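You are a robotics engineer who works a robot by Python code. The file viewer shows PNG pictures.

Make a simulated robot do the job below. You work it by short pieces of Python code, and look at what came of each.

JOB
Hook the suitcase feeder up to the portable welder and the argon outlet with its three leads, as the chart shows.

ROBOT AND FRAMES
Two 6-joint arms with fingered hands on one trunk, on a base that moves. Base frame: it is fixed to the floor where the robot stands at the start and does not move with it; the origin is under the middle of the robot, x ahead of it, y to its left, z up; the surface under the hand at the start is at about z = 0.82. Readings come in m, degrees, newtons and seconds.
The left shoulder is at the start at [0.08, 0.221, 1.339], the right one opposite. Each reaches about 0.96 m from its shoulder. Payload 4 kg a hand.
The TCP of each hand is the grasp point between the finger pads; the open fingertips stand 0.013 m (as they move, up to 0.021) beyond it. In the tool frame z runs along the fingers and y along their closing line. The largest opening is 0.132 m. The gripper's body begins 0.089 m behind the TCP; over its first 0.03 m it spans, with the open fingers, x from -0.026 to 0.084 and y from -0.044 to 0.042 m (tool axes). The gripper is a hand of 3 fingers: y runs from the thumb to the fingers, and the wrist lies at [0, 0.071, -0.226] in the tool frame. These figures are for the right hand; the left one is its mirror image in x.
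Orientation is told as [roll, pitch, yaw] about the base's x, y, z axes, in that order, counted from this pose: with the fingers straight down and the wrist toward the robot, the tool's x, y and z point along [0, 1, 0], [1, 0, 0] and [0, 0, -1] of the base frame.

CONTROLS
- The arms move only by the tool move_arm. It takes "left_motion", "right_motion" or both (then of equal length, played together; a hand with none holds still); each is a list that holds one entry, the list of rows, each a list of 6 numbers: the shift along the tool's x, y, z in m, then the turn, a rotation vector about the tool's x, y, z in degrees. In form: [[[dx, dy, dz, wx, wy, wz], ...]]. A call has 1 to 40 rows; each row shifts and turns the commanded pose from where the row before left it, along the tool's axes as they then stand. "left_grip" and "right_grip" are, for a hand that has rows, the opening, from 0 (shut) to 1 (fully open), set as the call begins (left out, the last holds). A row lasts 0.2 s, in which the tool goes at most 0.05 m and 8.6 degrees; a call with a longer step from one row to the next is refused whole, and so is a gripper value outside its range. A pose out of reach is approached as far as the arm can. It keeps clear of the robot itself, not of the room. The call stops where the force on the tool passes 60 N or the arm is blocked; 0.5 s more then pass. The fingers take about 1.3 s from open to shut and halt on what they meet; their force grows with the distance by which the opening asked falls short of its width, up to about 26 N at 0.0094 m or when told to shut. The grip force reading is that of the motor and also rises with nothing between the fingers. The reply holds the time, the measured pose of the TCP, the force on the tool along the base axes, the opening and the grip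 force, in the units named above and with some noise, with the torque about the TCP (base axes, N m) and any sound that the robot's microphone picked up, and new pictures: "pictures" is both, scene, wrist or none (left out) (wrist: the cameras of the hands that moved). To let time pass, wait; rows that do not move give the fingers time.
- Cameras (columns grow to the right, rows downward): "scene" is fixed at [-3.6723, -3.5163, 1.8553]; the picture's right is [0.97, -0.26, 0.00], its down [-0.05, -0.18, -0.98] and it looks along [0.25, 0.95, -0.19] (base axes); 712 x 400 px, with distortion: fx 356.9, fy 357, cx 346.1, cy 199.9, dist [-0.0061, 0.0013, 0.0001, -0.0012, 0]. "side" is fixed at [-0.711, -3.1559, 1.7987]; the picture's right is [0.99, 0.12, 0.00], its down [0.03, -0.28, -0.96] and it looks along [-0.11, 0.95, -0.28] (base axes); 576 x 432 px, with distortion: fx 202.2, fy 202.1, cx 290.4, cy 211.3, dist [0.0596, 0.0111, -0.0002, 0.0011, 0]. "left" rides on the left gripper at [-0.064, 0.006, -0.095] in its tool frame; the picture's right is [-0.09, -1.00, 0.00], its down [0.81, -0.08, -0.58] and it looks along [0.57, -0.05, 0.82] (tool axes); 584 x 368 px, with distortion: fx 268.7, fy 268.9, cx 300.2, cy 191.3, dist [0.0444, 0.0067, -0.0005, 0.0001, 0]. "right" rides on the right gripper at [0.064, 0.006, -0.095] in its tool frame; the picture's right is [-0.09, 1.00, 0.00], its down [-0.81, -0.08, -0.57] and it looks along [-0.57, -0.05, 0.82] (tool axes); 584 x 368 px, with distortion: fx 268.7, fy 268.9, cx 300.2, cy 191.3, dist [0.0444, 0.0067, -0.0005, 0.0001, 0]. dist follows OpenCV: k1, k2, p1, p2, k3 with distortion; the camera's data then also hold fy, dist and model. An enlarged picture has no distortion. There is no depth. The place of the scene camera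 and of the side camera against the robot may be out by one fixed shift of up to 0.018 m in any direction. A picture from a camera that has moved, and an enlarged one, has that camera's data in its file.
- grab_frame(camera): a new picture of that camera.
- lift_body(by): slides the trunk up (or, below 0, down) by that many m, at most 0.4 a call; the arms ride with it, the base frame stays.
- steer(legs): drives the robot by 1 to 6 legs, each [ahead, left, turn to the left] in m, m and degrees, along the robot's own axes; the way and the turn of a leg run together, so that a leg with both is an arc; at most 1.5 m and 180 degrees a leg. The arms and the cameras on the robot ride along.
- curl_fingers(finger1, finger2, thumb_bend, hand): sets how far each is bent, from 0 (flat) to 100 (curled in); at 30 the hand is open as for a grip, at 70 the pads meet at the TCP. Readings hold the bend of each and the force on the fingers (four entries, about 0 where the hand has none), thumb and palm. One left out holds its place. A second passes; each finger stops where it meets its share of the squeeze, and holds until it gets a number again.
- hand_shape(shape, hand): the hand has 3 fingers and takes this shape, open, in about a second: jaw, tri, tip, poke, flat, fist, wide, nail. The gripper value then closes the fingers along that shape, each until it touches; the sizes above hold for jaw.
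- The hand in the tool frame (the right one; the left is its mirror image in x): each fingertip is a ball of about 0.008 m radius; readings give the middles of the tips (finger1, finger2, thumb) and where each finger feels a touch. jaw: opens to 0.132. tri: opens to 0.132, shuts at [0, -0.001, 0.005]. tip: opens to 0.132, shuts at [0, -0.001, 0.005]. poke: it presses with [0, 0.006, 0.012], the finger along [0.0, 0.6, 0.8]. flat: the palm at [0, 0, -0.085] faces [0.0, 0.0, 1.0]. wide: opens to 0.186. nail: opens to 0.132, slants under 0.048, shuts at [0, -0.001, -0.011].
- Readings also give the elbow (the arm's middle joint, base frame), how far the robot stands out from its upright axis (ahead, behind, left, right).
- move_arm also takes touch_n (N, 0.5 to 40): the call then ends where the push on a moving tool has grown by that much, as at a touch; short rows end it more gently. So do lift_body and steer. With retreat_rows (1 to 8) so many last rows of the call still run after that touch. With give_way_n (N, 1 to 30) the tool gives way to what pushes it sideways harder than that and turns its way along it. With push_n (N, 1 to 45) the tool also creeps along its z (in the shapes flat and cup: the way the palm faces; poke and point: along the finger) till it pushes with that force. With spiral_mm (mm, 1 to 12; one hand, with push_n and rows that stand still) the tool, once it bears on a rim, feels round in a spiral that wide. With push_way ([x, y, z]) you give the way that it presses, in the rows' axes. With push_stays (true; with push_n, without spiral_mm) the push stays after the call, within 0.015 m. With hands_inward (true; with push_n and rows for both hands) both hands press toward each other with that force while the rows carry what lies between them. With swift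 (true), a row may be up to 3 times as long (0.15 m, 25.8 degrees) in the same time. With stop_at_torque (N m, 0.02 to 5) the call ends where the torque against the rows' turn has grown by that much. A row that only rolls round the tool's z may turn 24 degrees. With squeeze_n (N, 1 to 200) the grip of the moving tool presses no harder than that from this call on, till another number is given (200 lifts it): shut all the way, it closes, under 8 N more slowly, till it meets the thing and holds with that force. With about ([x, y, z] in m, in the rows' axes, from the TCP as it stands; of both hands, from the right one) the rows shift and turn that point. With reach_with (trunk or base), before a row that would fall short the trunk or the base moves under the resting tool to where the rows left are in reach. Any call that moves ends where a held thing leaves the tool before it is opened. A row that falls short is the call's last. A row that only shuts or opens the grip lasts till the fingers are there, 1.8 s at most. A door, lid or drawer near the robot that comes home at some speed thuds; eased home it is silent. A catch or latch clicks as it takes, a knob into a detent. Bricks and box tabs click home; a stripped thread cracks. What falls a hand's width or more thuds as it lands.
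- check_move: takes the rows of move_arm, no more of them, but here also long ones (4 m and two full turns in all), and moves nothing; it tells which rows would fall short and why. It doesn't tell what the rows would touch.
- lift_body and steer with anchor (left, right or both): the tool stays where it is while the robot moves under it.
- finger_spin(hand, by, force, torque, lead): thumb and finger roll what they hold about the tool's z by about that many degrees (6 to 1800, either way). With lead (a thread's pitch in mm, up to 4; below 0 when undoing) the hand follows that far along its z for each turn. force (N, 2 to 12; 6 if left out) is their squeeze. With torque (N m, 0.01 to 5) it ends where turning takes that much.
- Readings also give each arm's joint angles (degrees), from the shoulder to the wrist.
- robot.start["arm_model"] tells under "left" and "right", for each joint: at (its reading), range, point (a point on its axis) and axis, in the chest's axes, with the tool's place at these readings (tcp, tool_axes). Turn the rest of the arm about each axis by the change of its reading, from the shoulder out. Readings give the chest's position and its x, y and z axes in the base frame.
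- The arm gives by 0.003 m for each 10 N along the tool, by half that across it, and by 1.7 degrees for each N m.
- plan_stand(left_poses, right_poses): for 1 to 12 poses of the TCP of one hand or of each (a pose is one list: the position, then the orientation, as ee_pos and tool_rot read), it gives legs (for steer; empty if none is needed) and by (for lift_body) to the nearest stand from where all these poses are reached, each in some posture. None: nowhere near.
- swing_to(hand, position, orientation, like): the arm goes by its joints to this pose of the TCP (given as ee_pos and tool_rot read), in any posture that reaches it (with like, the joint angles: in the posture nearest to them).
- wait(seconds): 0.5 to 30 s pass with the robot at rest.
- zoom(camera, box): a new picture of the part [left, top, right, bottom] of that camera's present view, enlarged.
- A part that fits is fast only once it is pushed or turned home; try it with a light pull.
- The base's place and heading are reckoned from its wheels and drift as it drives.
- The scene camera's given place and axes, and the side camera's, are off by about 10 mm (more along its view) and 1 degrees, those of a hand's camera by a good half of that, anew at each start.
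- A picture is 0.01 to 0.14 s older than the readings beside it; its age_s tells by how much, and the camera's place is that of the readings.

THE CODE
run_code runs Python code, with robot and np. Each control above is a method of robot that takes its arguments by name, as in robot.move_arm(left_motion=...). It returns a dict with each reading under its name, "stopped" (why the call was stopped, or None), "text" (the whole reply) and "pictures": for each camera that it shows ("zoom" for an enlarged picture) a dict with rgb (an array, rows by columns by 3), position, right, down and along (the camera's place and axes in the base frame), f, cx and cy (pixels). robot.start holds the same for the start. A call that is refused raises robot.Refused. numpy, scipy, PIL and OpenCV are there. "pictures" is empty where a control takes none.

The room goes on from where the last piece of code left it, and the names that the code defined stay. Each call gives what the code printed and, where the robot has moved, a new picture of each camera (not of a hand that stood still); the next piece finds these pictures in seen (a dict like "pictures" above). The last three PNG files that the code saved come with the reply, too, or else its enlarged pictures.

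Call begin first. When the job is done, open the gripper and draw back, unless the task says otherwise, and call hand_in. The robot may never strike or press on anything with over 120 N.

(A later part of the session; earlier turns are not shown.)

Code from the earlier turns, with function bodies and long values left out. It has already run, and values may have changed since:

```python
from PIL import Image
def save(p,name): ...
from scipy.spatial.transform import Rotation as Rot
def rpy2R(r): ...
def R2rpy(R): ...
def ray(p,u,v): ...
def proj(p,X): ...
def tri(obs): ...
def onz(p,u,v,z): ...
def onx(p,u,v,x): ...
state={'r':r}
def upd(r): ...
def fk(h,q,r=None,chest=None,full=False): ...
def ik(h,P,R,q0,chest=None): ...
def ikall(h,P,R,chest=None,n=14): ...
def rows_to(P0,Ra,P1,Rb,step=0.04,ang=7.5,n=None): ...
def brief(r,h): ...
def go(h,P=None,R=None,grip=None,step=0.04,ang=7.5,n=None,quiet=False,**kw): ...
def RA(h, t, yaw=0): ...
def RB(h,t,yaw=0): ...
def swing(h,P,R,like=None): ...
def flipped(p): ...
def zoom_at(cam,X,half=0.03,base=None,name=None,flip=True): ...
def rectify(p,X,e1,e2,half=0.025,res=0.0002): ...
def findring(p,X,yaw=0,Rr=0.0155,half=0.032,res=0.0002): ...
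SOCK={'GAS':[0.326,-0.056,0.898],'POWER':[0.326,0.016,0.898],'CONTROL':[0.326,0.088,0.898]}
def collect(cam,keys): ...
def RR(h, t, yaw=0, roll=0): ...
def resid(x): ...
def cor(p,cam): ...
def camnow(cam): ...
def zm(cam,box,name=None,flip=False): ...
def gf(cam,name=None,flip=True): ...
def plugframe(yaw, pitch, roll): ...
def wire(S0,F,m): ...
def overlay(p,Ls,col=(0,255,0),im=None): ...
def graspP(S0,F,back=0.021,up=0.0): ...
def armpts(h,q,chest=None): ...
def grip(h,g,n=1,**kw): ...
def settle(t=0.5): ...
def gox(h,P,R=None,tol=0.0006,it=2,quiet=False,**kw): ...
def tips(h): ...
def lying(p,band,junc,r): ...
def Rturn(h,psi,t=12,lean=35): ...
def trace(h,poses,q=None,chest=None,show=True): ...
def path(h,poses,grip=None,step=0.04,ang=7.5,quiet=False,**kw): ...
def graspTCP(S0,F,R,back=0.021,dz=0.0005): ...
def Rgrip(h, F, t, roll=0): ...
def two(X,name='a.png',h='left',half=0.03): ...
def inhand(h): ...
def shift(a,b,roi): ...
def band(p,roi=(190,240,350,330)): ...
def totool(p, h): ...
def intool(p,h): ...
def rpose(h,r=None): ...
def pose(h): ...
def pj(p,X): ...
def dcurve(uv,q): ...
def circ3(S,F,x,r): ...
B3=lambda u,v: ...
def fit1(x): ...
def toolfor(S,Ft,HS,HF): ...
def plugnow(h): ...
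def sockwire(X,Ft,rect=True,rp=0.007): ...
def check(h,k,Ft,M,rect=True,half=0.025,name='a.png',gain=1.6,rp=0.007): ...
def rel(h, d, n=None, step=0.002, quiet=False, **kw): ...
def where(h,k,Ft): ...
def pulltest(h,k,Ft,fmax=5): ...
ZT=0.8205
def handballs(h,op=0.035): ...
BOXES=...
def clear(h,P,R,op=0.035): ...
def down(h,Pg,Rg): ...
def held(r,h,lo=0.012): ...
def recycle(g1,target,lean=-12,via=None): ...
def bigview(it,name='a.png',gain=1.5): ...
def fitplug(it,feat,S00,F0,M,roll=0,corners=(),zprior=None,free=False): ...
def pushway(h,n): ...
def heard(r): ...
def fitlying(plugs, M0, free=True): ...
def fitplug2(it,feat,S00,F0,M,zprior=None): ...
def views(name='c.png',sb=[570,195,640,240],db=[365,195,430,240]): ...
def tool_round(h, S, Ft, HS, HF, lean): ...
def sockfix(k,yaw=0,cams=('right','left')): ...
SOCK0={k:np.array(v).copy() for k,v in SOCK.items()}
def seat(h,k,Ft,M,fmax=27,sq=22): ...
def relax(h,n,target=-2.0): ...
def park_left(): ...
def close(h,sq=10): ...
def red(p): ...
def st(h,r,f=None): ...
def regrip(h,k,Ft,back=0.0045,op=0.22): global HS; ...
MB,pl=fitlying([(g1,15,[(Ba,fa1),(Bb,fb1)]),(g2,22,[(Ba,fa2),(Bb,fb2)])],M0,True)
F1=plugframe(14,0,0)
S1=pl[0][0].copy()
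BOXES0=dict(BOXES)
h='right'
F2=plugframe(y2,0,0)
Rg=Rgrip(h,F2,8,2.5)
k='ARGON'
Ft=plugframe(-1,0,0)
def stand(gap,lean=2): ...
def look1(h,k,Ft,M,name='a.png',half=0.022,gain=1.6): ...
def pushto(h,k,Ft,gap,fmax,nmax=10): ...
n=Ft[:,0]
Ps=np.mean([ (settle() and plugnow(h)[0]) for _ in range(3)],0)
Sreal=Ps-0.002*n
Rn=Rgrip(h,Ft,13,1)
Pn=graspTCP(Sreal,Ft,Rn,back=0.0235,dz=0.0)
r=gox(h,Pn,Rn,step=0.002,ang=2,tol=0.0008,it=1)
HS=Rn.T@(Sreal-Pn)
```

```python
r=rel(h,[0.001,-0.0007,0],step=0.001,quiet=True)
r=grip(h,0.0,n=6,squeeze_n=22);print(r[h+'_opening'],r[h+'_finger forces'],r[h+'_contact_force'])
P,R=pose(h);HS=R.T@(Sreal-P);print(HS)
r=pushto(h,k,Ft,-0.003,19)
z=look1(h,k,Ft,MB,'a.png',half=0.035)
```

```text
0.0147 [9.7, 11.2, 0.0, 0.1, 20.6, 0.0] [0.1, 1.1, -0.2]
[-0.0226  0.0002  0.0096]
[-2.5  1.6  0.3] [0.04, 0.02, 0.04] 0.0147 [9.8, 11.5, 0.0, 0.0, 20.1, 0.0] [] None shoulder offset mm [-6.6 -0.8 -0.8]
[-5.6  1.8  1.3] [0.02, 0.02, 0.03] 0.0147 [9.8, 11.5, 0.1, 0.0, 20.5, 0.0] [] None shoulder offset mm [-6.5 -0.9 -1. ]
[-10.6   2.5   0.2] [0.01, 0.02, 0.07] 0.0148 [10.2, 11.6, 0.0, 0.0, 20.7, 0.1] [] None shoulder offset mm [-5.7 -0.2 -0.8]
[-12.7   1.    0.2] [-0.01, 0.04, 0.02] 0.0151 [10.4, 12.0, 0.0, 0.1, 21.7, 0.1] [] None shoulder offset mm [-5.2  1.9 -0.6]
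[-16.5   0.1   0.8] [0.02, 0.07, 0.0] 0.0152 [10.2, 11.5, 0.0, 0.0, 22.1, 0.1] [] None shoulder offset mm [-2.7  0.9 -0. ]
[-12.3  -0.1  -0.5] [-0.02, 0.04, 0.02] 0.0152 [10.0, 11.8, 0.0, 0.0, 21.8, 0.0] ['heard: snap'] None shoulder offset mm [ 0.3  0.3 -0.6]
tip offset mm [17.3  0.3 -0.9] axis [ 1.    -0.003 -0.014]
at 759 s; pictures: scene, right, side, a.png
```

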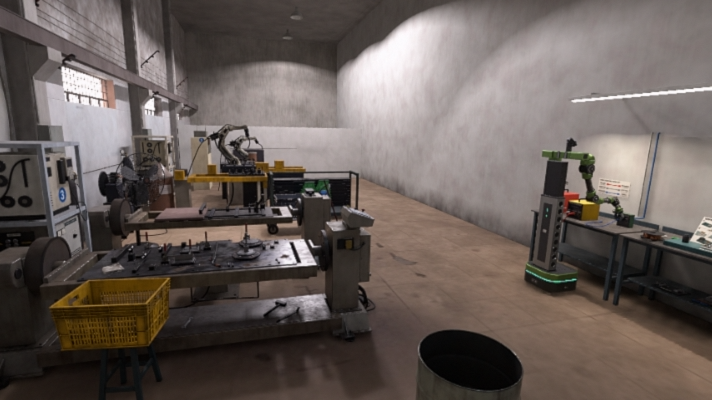

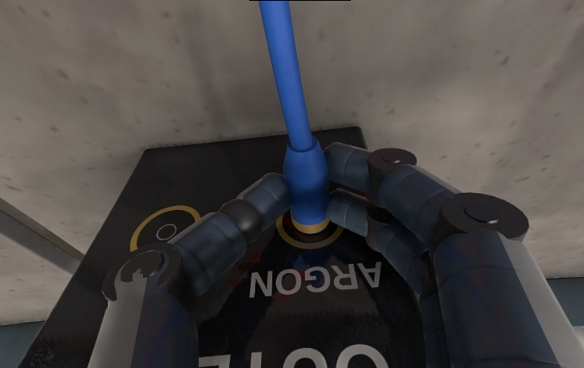

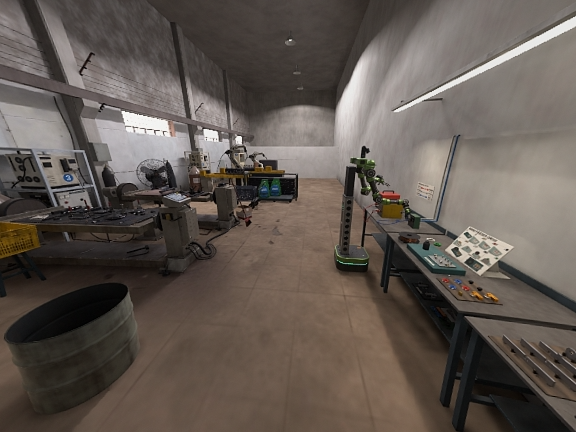

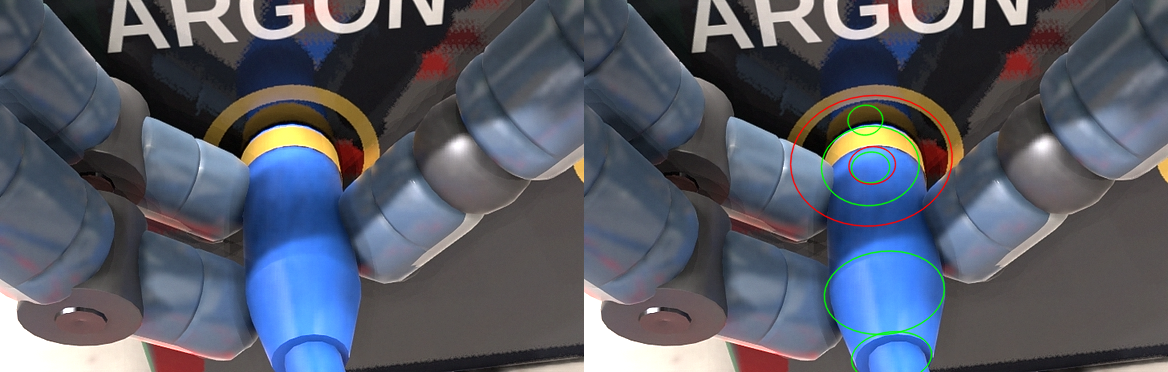

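```python
r=pushto(h,k,Ft,-0.004,16,nmax=2)
z=look1(h,k,Ft,MB,'b.png',half=0.025)
r=pulltest(h,k,Ft,fmax=7.5)
z=look1(h,k,Ft,MB,'a.png',half=0.025)
```

```text
[-13.6   0.2  -1.8] [0.02, 0.01, 0.05] 0.0152 [10.1, 12.0, 0.0, 0.0, 21.4, 0.1] [] None shoulder offset mm [ 0.4  0.2 -0.6]
[-20.    1.6   0.4] [0.01, 0.01, 0.02] 0.0154 [10.5, 11.8, 0.0, 0.1, 22.2, 0.0] [] None shoulder offset mm [ 1.2 -0.7 -0.7]
tip offset mm [18.2 -0.8 -1. ] axis [ 1.    -0.004 -0.018]
-20.3 shoulder offset mm [ 0.5  0.5 -1.6]
-15.7 shoulder offset mm [ 0.3  1.  -1.6]
-9.2 shoulder offset mm [ 0.1  0.  -0.6]
-3.0 shoulder offset mm [-0.5  0.4 -0.8]
2.2 shoulder offset mm [-0.5  0.8 -0.2]
pull [7.9, -0.6, 0.3]
tip offset mm [16.4  0.8 -0.2] axis [ 1.    -0.004 -0.001]
at 768 s; pictures: scene, side, b.png, a.png
```

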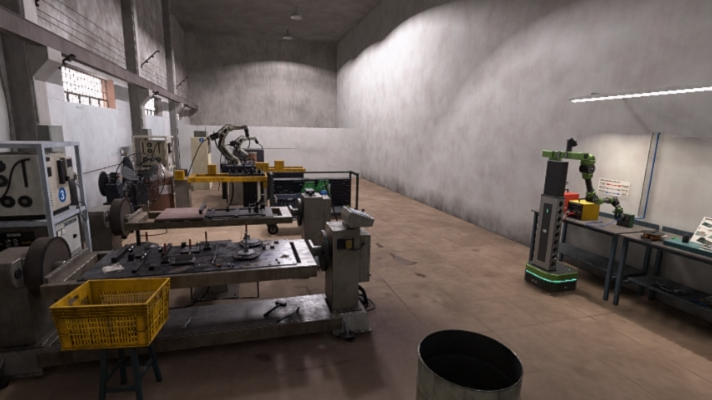

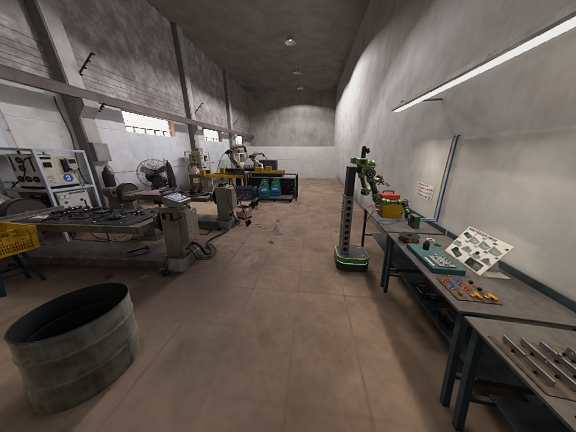

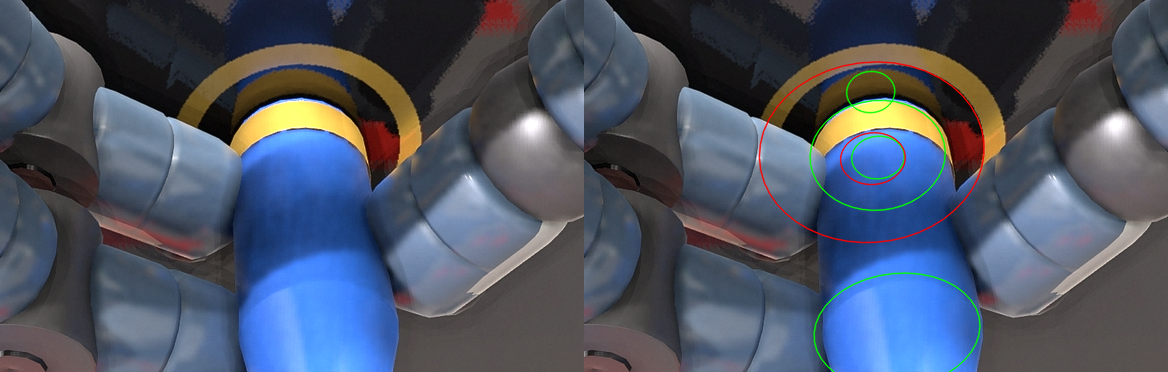

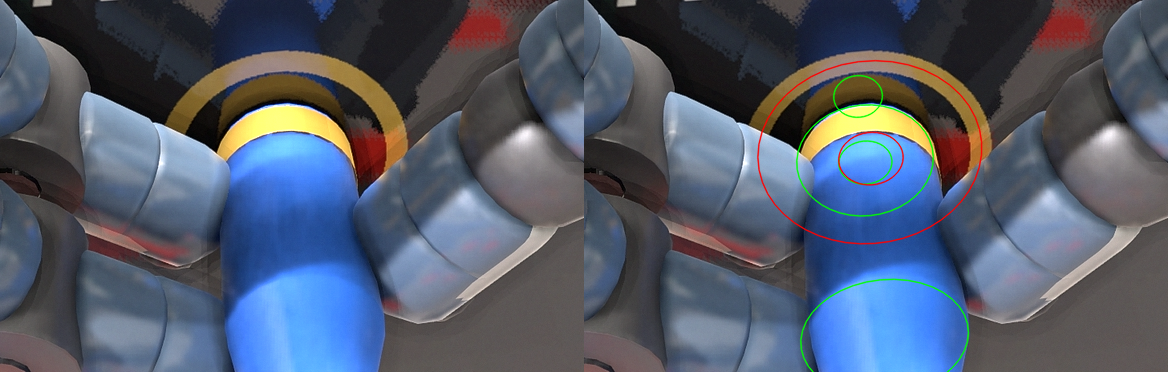

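```python
r=rel(h,0.0035*n,step=0.001,quiet=True);print(settle()[h+'_contact_force'])
r=grip(h,0.27);P,R=pose(h)
r=rel(h,-0.05*R[:,2]-0.01*n,step=0.008)
gf(h,'b.png')
r=go(h,[0.45,-0.30,0.95],Rgrip(h,F1,12,2),step=0.02,quiet=True,grip=0.6)
r=gox(h,[0.47,-0.23,0.89],Rgrip(h,F1,10,3),step=0.02)
gf(h,'c.png')
views('a.png',[560,170,660,240],[355,195,435,250])
```

```text
[-1.9, -1.3, -0.2]
right t 772.8 pos [0.5198, -0.4013, 0.9479] rot [-12.7, -1.2, 88.9] F [0.0, 0.0, 0.8] T [-0.03, 0.0, 0.03] open 0.0347 gf 0.0 q [0.3, 12.6, 0.0, 87.3, -39.1, -88.6, -87.0] stopped None
  >> right joints allow a turn about the tool's z of: [50.0, -70.0]
  >> stops so far: 1
right t 778.5 pos [0.4673, -0.229, 0.8901] rot [-10.2, -3.0, 103.9] F [0.2, 0.1, 0.3] T [-0.05, 0.03, 0.01] open 0.0789 gf 0.1 q [-20.2, 8.3, 0.0, 83.9, -37.9, -87.9, -79.4] stopped None
  >> right joints allow a turn about the tool's z of: [60.0, -80.0]
  >> stops so far: 1
at 778 s; pictures: scene, right, side, b.png, c.png, a.png
```

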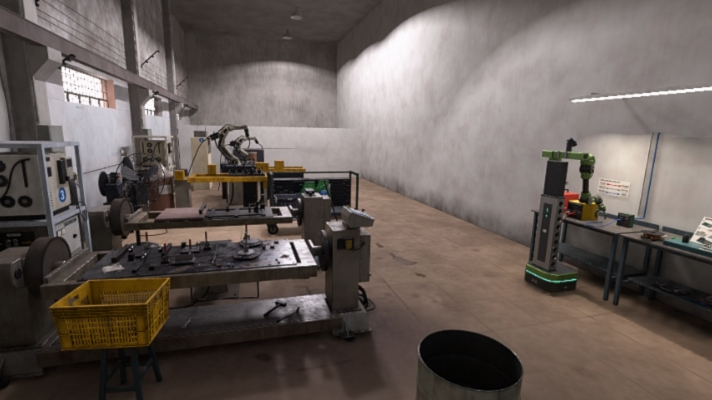

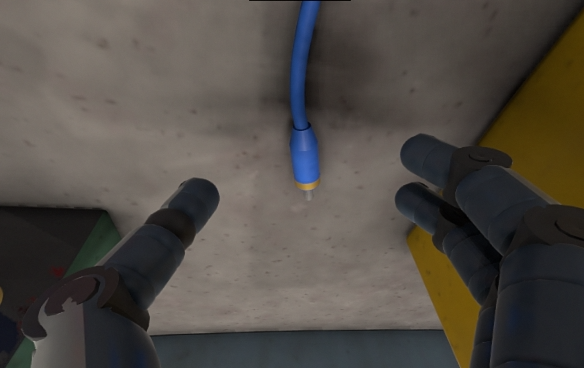

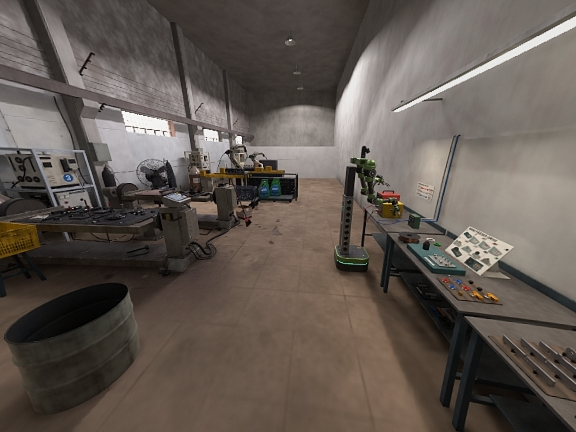

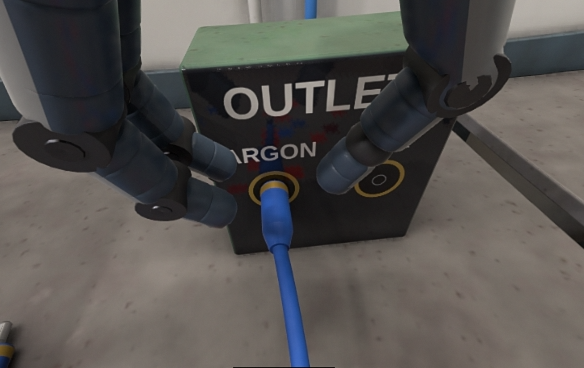

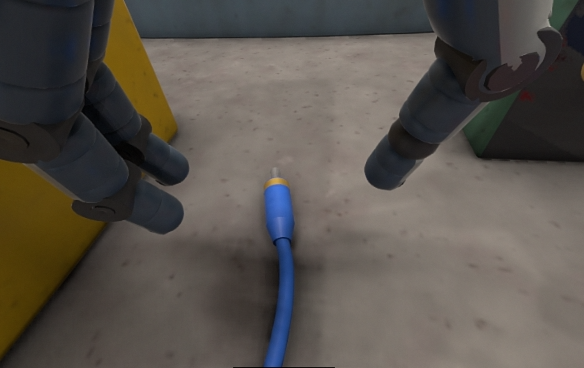

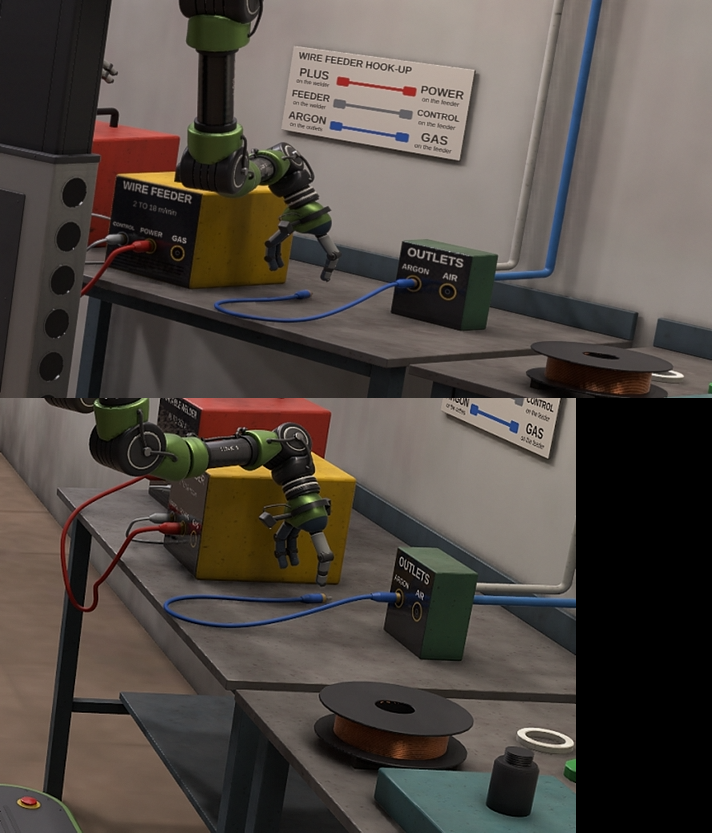

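```python
Be=zoom_at(h,[0.505,-0.219,ZT+0.0095],half=0.04)
Image.fromarray(np.hstack([Be['rgb'],overlay(Be,wire(S1,F1,MB))])).save('a.png')
dG=np.array([-0.010,-0.005,0])
for kk in ('feeder','fh'): BOXES[kk]=tuple(list(np.array(b)+dG) for b in BOXES0[kk])
SOCK['GAS']=SOCK0['GAS']+dG
HS0=np.array([-0.0198,-0.0013,0.0112]);HF0=Rg.T@F2@Rot.from_euler('y',2,degrees=True).as_matrix();print(HF0[:,0])
FtG=plugframe(-0.5,0,0)
for lean in (20,30,38):
    P,R=tool_round(h,SOCK['GAS']-0.006*FtG[:,0],FtG,HS0,HF0,lean);print(lean,clear(h,P,R,0.016))
    for sh in ([0.2,0,0],[0.2,-0.15,0]): trace(h,[(P+sh,R)])
```

```text
[-0.9848 -0.0015  0.1736]
20 [(0.0037, 14, 'feeder'), (0.0052, 1, 'feeder'), (0.006, 0, 'feeder')]
[ 0.487 -0.066  0.904] [-30.  21.  69. -21. -94. -55.] 0.0 el [ 0.15 -0.25  1.17] wr [ 0.448 -0.075  1.136]
[ 0.487 -0.216  0.904] [-14.  11.  83. -22. -92. -72.] 0.0 el [ 0.11 -0.31  1.15] wr [ 0.448 -0.225  1.136]
30 [(0.0053, 1, 'feeder'), (0.0061, 0, 'feeder'), (0.0085, 2, 'feeder')]
[ 0.487 -0.068  0.903] [-26.  18.  74. -13. -89. -58.] 0.0 el [ 0.14 -0.27  1.16] wr [ 0.447 -0.117  1.131]
[ 0.487 -0.218  0.903] [ -8.  10.  84. -11. -88. -75.] 0.0 el [ 0.11 -0.32  1.15] wr [ 0.447 -0.267  1.131]
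38 [(0.0053, 1, 'feeder'), (0.0061, 0, 'feeder'), (0.0085, 2, 'feeder')]
[ 0.487 -0.069  0.903] [-22.  15.  75.  -5. -84. -60.] 0.0 el [ 0.13 -0.28  1.16] wr [ 0.447 -0.149  1.121]
[ 0.487 -0.219  0.903] [ -4.  10.  83.  -3. -85. -79.] 0.0 el [ 0.1  -0.33  1.14] wr [ 0.447 -0.299  1.121]
at 778 s; pictures: a.png
```

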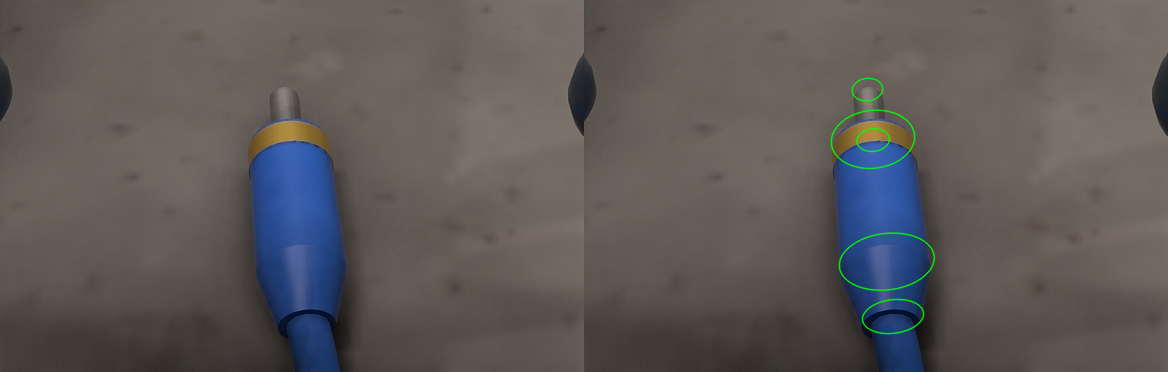

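```python
fe=dict(cone=[(278,327),(306,310),(336,320)],rear=[(256,270),(346,265),(298,245)],sh=[(249,152),(288,119),(332,150)],tip=[(270,98),(285,87),(300,97)])
_,p1=fitlying([(S1,14,[(Be,fe)])],MB,False);print(p1)
S1,y1=p1[0];F1=plugframe(y1,0,0)
Rg=Rgrip(h,F1,8,3);Pg=graspTCP(S1,F1,Rg,back=0.0195);print(Pg,clear(h,Pg,Rg,0.035))
r=gox(h,Pg+[0,0,0.022],Rg,step=0.01,grip=0.25)
Bd=zoom_at('right',S1-0.015*F1[:,0],half=0.035)
Image.fromarray(np.hstack([Bd['rgb'],overlay(Bd,wire(S1,F1,MB))])).save('b.png')
r=down(h,Pg,Rg);Pd=pose(h)[0]
z0=inhand(h)
r=close(h,10)
z1=inhand(h)
r=rel(h,[0,0,0.007],step=0.0015);print(held(r,h,0.009),r[h+'_finger forces'],r[h+'_opening'])
z2=inhand(h)
Image.fromarray(np.vstack([z['rgb'] for z in (z0,z1,z2)])).save('a.png')
```

```text
{'r': 0.0094, 'L': 0.034, 'c': 0.0125, 'rc': 0.0058, 'rp': 0.0037, 'p': 0.017} res 1.5
[(array([ 0.5165, -0.2171,  0.8294]), 13.179131074529609)]
[ 0.4969 -0.2219  0.8346] [(0.0101, 16, 'feeder'), (0.0434, 2, 'feeder'), (0.0486, 6, 'feeder')]
right t 782.3 pos [0.4941, -0.2222, 0.8553] rot [-7.7, -3.2, 102.9] F [0.4, -0.2, -0.7] T [0.01, -0.01, -0.03] open 0.032 gf 0.0 q [-19.6, 15.4, 0.0, 68.9, -37.6, -83.7, -75.8] stopped None
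  >> right joints allow a turn about the tool's z of: [260.0, -80.0]
  >> stops so far: 1
right t 786.2 pos [0.4967, -0.2234, 0.8375] rot [-8.2, -2.9, 103.3] F [-0.3, -0.3, 2.9] T [-0.05, 0.02, 0.01] open 0.0312 gf 0.2 q [-19.6, 16.1, 0.0, 64.7, -38.3, -80.5, -73.7] stopped None
  >> stops so far: 1
want [ 0.4969 -0.2219  0.8346] got [ 0.4974 -0.2234  0.8372] [0.0, 0.0, 0.0, 0.0, 1.4, 0.0]
closed 0.0134 [5.8, 4.9, 0.1, 0.0, 9.9, 0.0] [0.2, -0.8, 2.8] None
right t 791.1 pos [0.4973, -0.2234, 0.8409] rot [-8.1, -2.9, 103.3] F [0.6, -0.3, -1.1] T [0.0, 0.0, 0.0] open 0.0133 gf 10.1 q [-19.7, 16.0, 0.0, 65.7, -38.2, -81.2, -74.2] stopped None
  >> right joints allow a turn about the tool's z of: [260.0, -80.0]
  >> stops so far: 1
True [4.8, 4.5, 0.0, 0.1, 9.1, 0.0] 0.0133
at 791 s; pictures: scene, right, side, b.png, a.png
```

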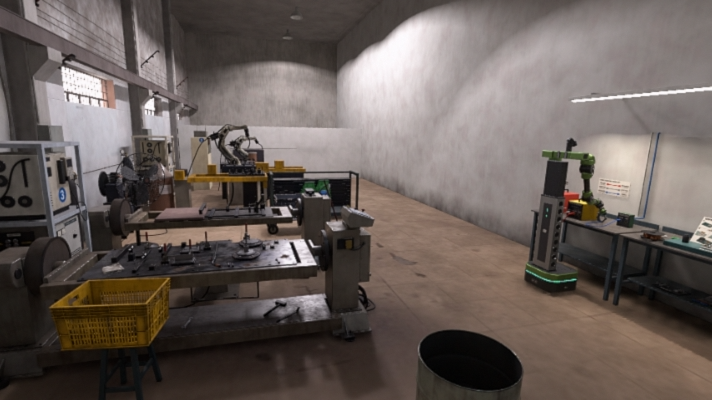

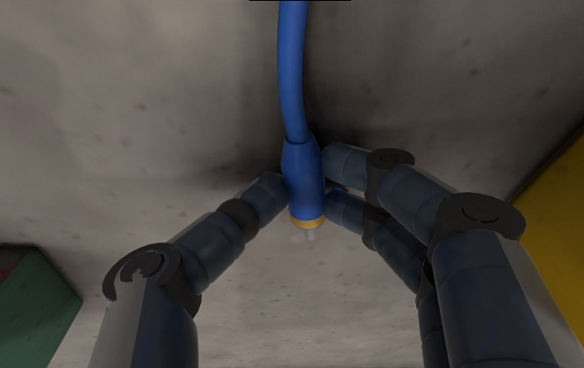

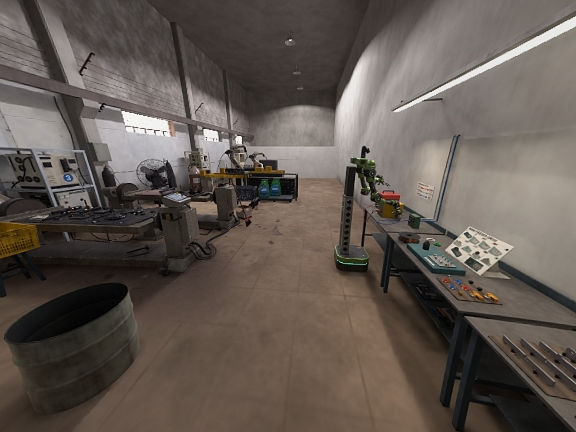

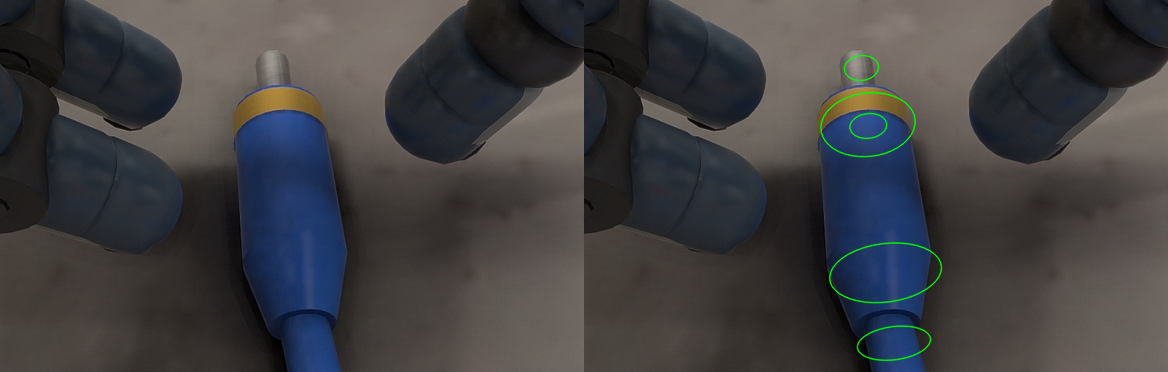

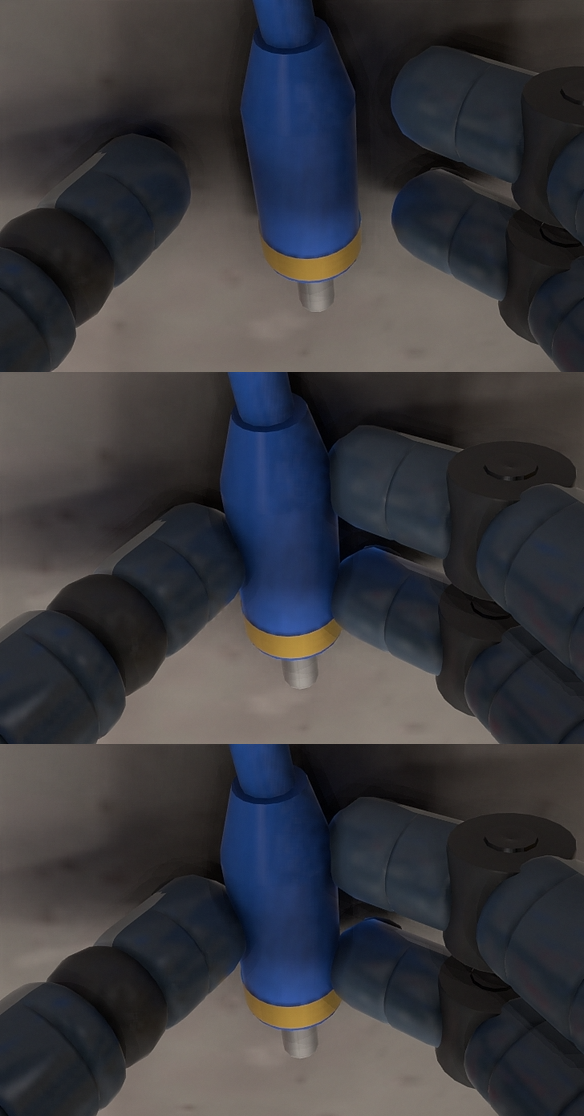

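```python
r=rel(h,[-0.005,0,0.02],step=0.004,quiet=True);print(held(r,h,0.009),r[h+'_finger forces'])
r=grip(h,0.0,n=2,squeeze_n=13);print(r[h+'_opening'],r[h+'_finger forces'])
r=go(h,[0.47,-0.215,0.92],Rgrip(h,plugframe(5,0,0),8,12),step=0.008,ang=3);print(held(r,h,0.009),r[h+'_finger forces'])
z3=inhand(h)
if held(r,h,0.009):
    r=upd(robot.steer(legs=[[-0.10,0,0]]));brief(r,h)
z4=inhand(h)
Image.fromarray(np.vstack([z['rgb'] for z in (z3,z4)])).save('b.png')
views('a.png',[560,170,660,240],[345,195,425,250])
```

```text
True [4.8, 4.5, 0.1, 0.0, 9.1, 0.0]
0.0127 [5.9, 5.5, 0.0, 0.0, 11.3, 0.0]
right t 795.5 pos [0.4695, -0.2155, 0.9202] rot [-7.7, -12.1, 94.9] F [-0.1, 0.6, -0.1] T [-0.02, -0.01, 0.01] open 0.0125 gf 13.0 q [-17.5, 10.9, 0.0, 86.9, -29.0, -97.0, -77.3] stopped None
  >> right joints allow a turn about the tool's z of: [30.0, -90.0]
  >> stops so far: 1
True [6.8, 5.6, 0.1, 0.0, 12.0, 0.0]
right t 797.6 pos [0.3723, -0.2171, 0.9197] rot [-7.7, -12.1, 94.8] F [0.5, -0.7, -0.2] T [-0.01, 0.01, 0.0] open 0.0125 gf 12.8 q [-17.5, 10.8, 0.0, 87.0, -28.9, -97.0, -77.3] stopped None
  >> stops so far: 1
at 798 s; pictures: scene, right, left, side, b.png, a.png
```

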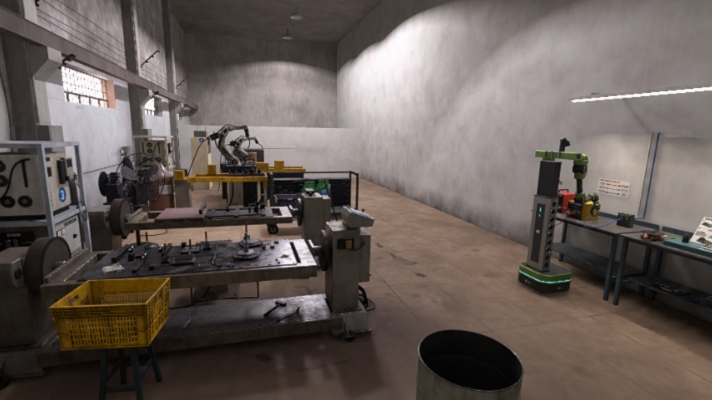

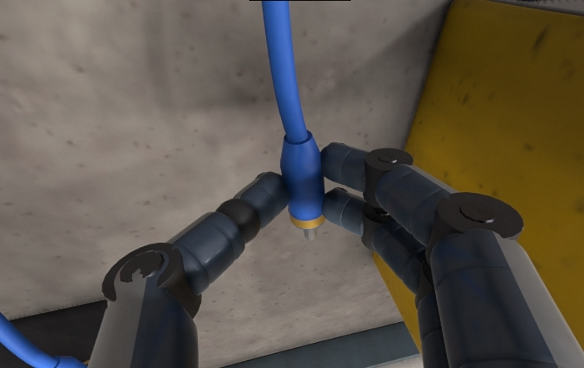

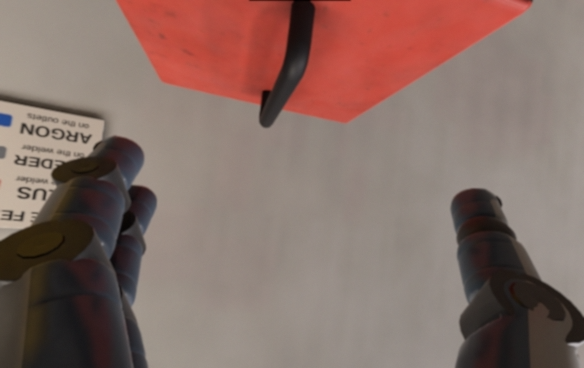

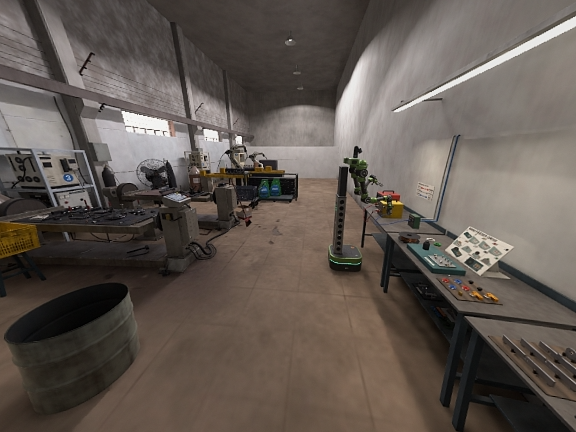

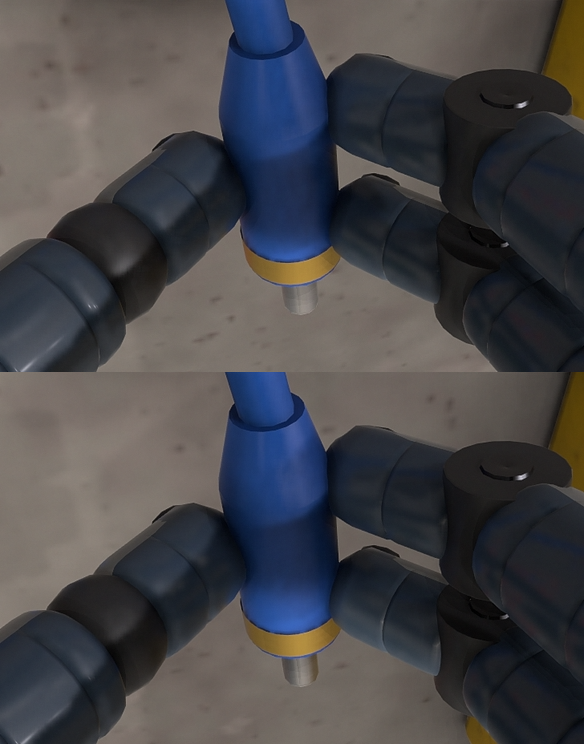

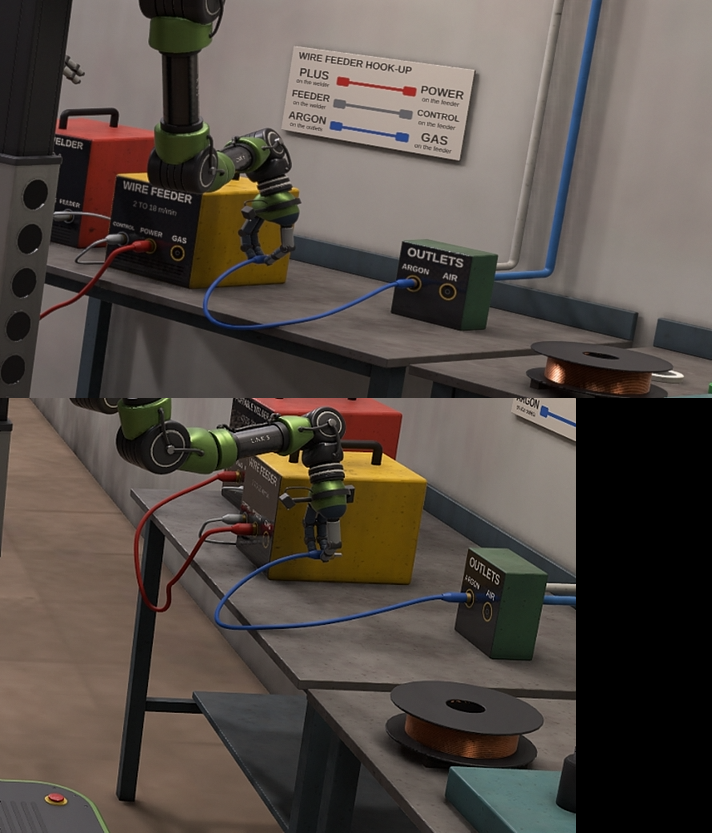

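```python
r=upd(robot.steer(legs=[[-0.12,0,0]]));brief(r,h)
print(held(r,h,0.009),r[h+'_finger forces'])
z3=inhand(h);it=intool(z3,h);bigview(it,'a.png',1.6)
views('b.png',[560,170,660,240],[345,195,425,250])
```

```text
right t 799.9 pos [0.2546, -0.2204, 0.9191] rot [-7.6, -12.1, 94.5] F [0.1, 0.0, -0.1] T [0.0, -0.02, -0.02] open 0.0125 gf 12.6 q [-17.4, 10.9, 0.0, 86.8, -28.9, -96.9, -77.3] stopped None
  >> stops so far: 1
True [6.6, 5.6, 0.0, 0.0, 12.0, 0.1]
at 800 s; pictures: scene, right, left, side, a.png, b.png
```

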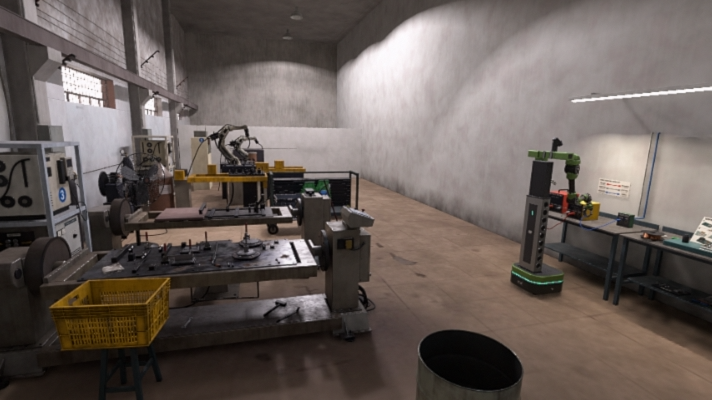

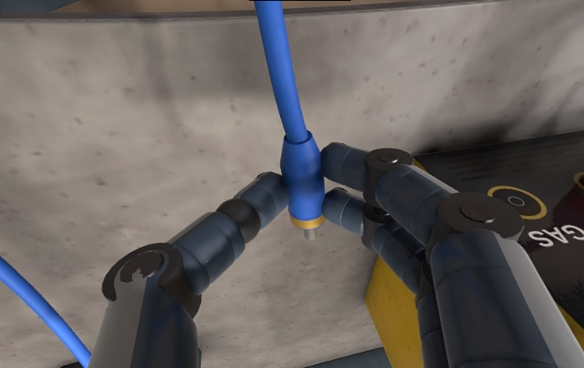

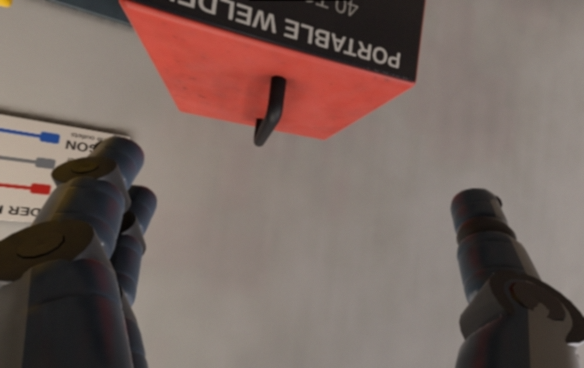

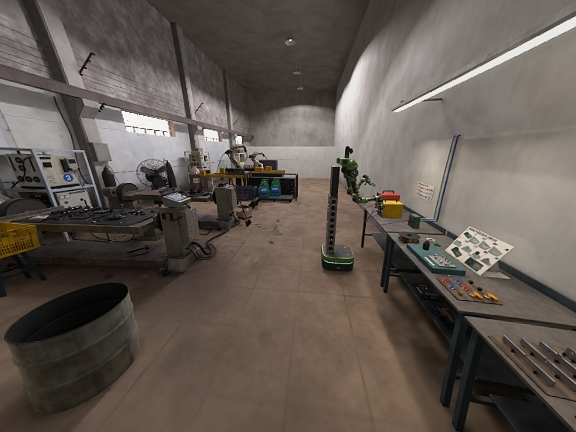

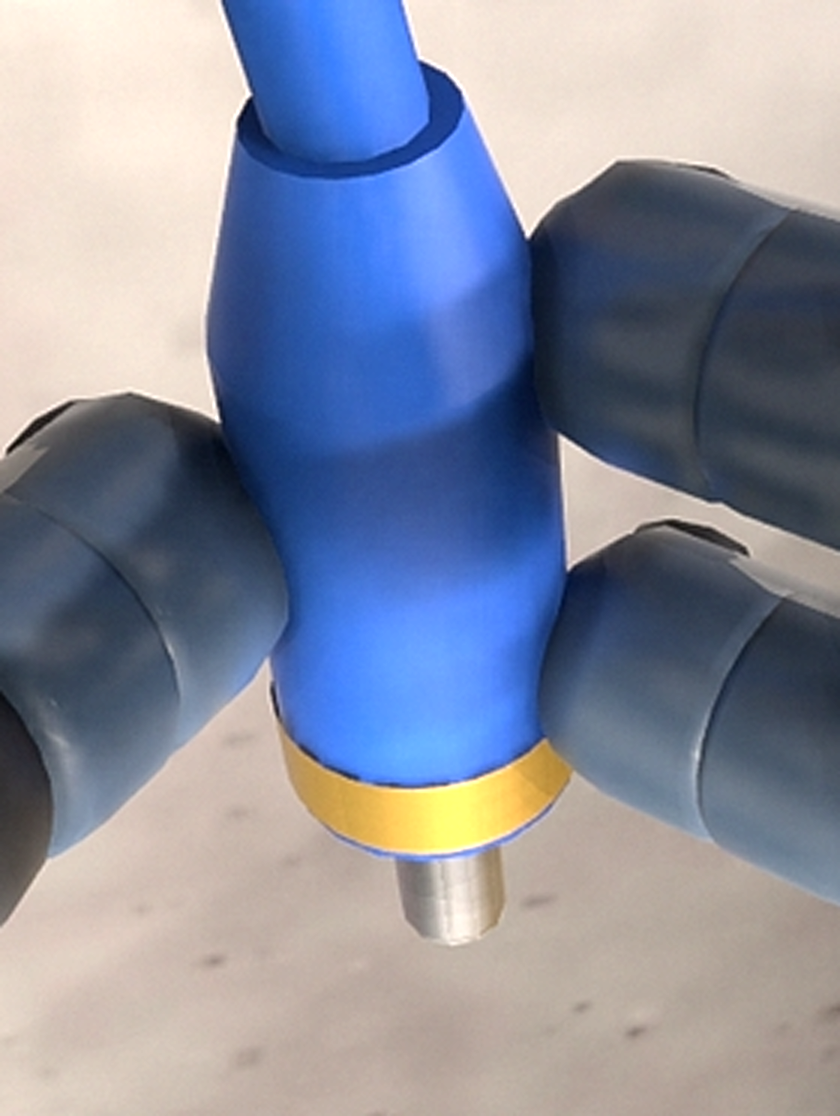

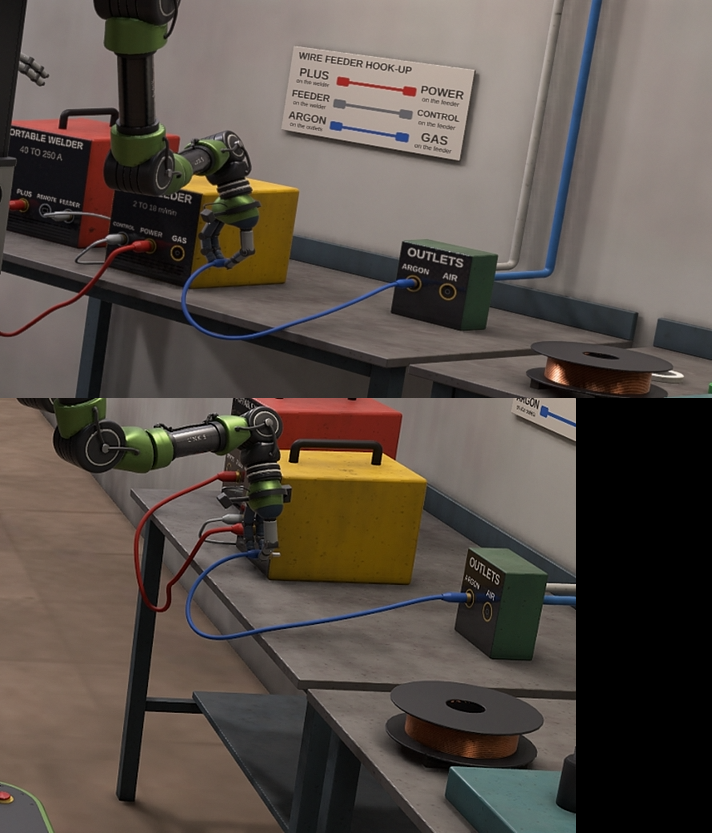

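```python
feat=dict(cone=[(237,131),(270,167),(337,178),(425,153),(465,102)],rear=[(206,335),(400,420),(500,380)],sh=[(291,782),(340,838),(430,861),(520,835),(570,778)],tip=[(405,912),(455,946),(501,905)])
feat={k:[B3(*q) for q in v] for k,v in feat.items()}
F00=Rg.T@F1;S00=np.array([-0.021,-0.001,0.012])
HS,HF=fitplug2(it,feat,S00,F00,MB)
Image.fromarray(overlay(it,wire(HS,HF,MB))).save('b.png')
k='GAS';Ft=plugframe(-0.7,0,0);n=Ft[:,0]
p=robot.grab_frame(camera='right')['pictures']['right']
print('GAS seen',onx(p,516,201,SOCK[k][0]),onz(p,516,201,0.896))
for lean in (25,33,40):
    P,R=tool_round(h,SOCK[k]-0.006*n,Ft,HS,HF,lean);print(lean,clear(h,P,R,0.016),trace(h,[(P,R)]))
```

```text
[-0.0244 -0.0017  0.0132] [ 0.4265 -1.6198] 0.009500000036254645 axis [-0.9937  0.0089  0.1115] res 1.3
GAS seen [ 0.3144 -0.0676  0.9024] [ 0.3229 -0.0567  0.896 ]
[ 0.283 -0.067  0.906] [-27.  23.  66. -16. -93. -59.] 0.0 el [-0.05 -0.25  1.18] wr [ 0.258 -0.097  1.139]
25 [(0.0019, 14, 'feeder'), (0.0078, 12, 'feeder'), (0.0085, 1, 'feeder')] 7.065588831779027e-12
[ 0.283 -0.069  0.906] [-24.  21.  69.  -8. -89. -61.] 0.0 el [-0.06 -0.27  1.17] wr [ 0.257 -0.131  1.132]
33 [(0.0085, 1, 'feeder'), (0.0099, 2, 'feeder'), (0.0103, 0, 'feeder')] 4.0054817088060285e-14
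[ 0.283 -0.07   0.905] [-21.  19.  70.  -2. -85. -64.] 0.0 el [-0.06 -0.28  1.17] wr [ 0.257 -0.159  1.122]
40 [(0.0086, 1, 'feeder'), (0.01, 2, 'feeder'), (0.0104, 0, 'feeder')] 9.914137943977938e-12
at 800 s; pictures: b.png
```

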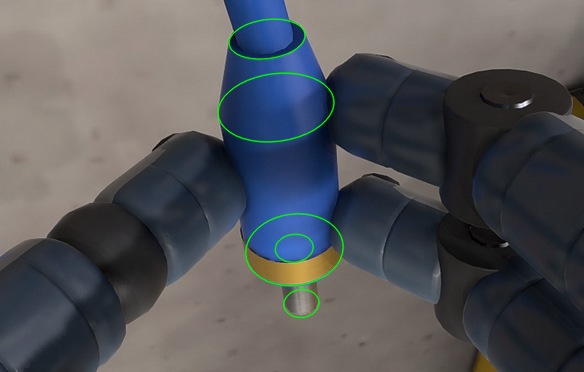

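```python
SOCK[k]=np.array([0.316,-0.065,0.896])
def stand(gap,lean=33): return tool_round(h,SOCK[k]-(MB['p']+gap)*Ft[:,0],Ft,HS,HF,lean)
P,R=stand(0.026)
r=go(h,[P[0],-0.14,0.912],R,step=0.01,ang=2.5);print(held(r,h,0.009),r[h+'_finger forces'])
obsG=[]
def ringobs():
    settle();z=zoom_at(h,SOCK[k],half=0.035);o,im=findring(z,SOCK[k],yaw=-0.7)
    if o:
        d=o['X']-z['position'];print(o,'by size',z['position']+d*0.0312/np.mean(o['d']));obsG.append((z,*pj(z,o['X'])[0]))
    return im
i1=ringobs()
r=gox(h,P,R,step=0.01);print(held(r,h,0.009),r[h+'_finger forces'])
i2=ringobs()
Image.fromarray(np.hstack([i1,i2])).save('b.png')
z=look1(h,k,Ft,MB,'a.png',half=0.045)
```

```text
right t 802.2 pos [0.2437, -0.1379, 0.9136] rot [-5.8, -33.0, 88.5] F [0.0, -0.4, 0.0] T [-0.02, 0.01, 0.03] open 0.0125 gf 12.9 q [-17.5, 10.6, 0.0, 85.1, -8.2, -93.6, -68.3] stopped None
  >> right joints allow a turn about the tool's z of: [60.0, -90.0]
  >> stops so far: 1
True [6.5, 5.6, 0.0, 0.1, 12.1, 0.1]
right t 807.1 pos [0.2467, -0.0667, 0.9057] rot [-6.3, -32.7, 88.5] F [-0.1, 0.0, -0.4] T [-0.01, 0.0, 0.0] open 0.0125 gf 13.5 q [-25.8, 15.1, 0.0, 77.8, -8.8, -91.9, -59.4] stopped None
  >> right joints allow a turn about the tool's z of: [240.0, -100.0]
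  >> stops so far: 1
True [6.5, 5.6, 0.1, 0.0, 12.0, 0.0]
{'X': array([ 0.316 , -0.0642,  0.8982]), 'score': 0.7194249033927917, 'd': (0.030122198486328126, 0.030277740478515627), 'n': 72} by size [ 0.3208 -0.0627  0.8955]
tip offset mm [-25.6   1.1  -0. ] axis [ 1.    -0.004  0.002]
at 808 s; pictures: scene, right, side, b.png, a.png
```

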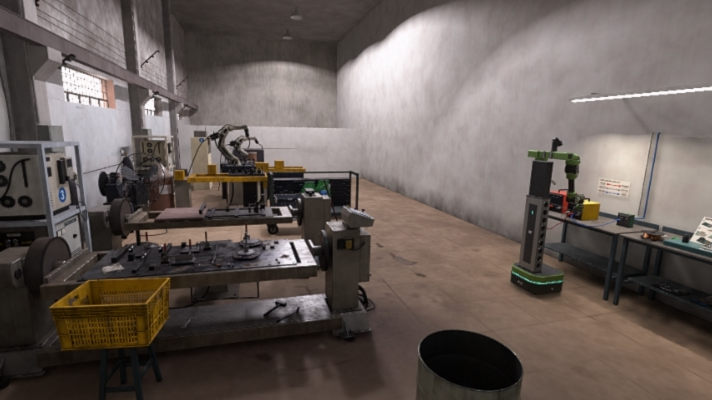

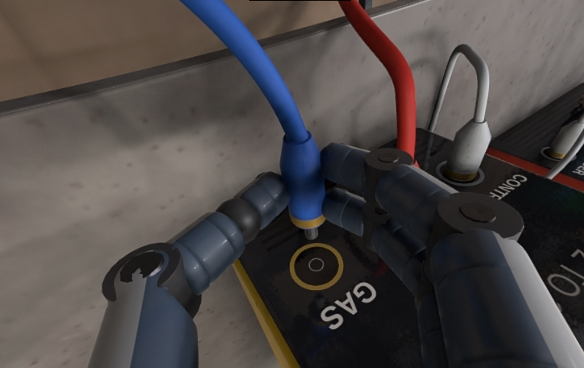

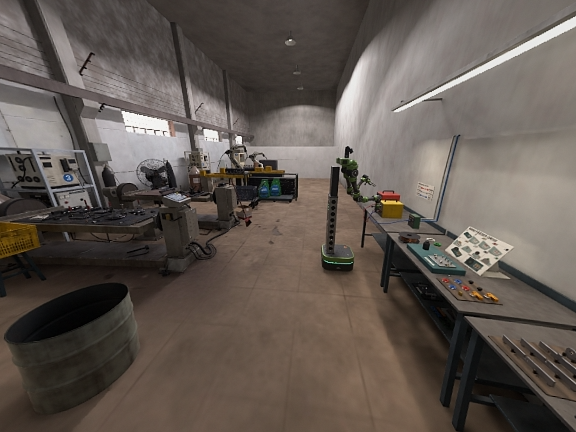

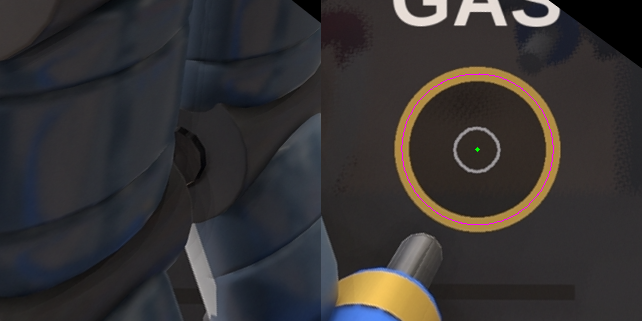

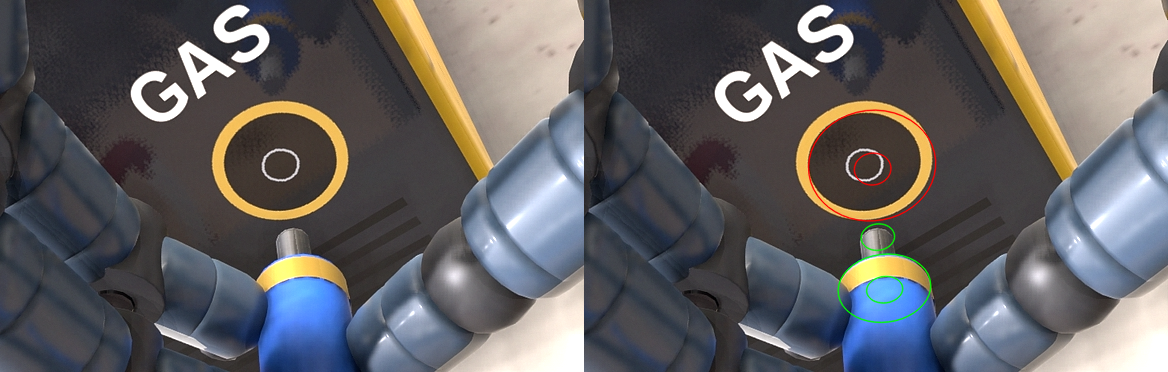

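```python
SOCK[k]=np.array([0.3215,-0.0626,0.8954])
P,R=stand(0.006)
r=gox(h,P,R,step=0.004,tol=0.0005);print(held(r,h,0.009),r[h+'_finger forces']);settle()
z=look1(h,k,Ft,MB,gain=1.9)
```

```text
right t 812.1 pos [0.2716, -0.0656, 0.905] rot [-6.2, -33.0, 88.6] F [-0.6, 0.2, -1.1] T [0.03, -0.02, 0.03] open 0.0125 gf 12.7 q [-24.4, 19.1, 0.0, 72.0, -8.4, -89.8, -60.5] stopped None
  >> right joints allow a turn about the tool's z of: [250.0, -100.0]
  >> stops so far: 1
True [6.5, 5.5, 0.0, 0.1, 11.9, 0.1]
tip offset mm [-5.6  1.4  0. ] axis [ 1.    -0.001  0.002]
at 813 s; pictures: scene, right, side, a.png
```

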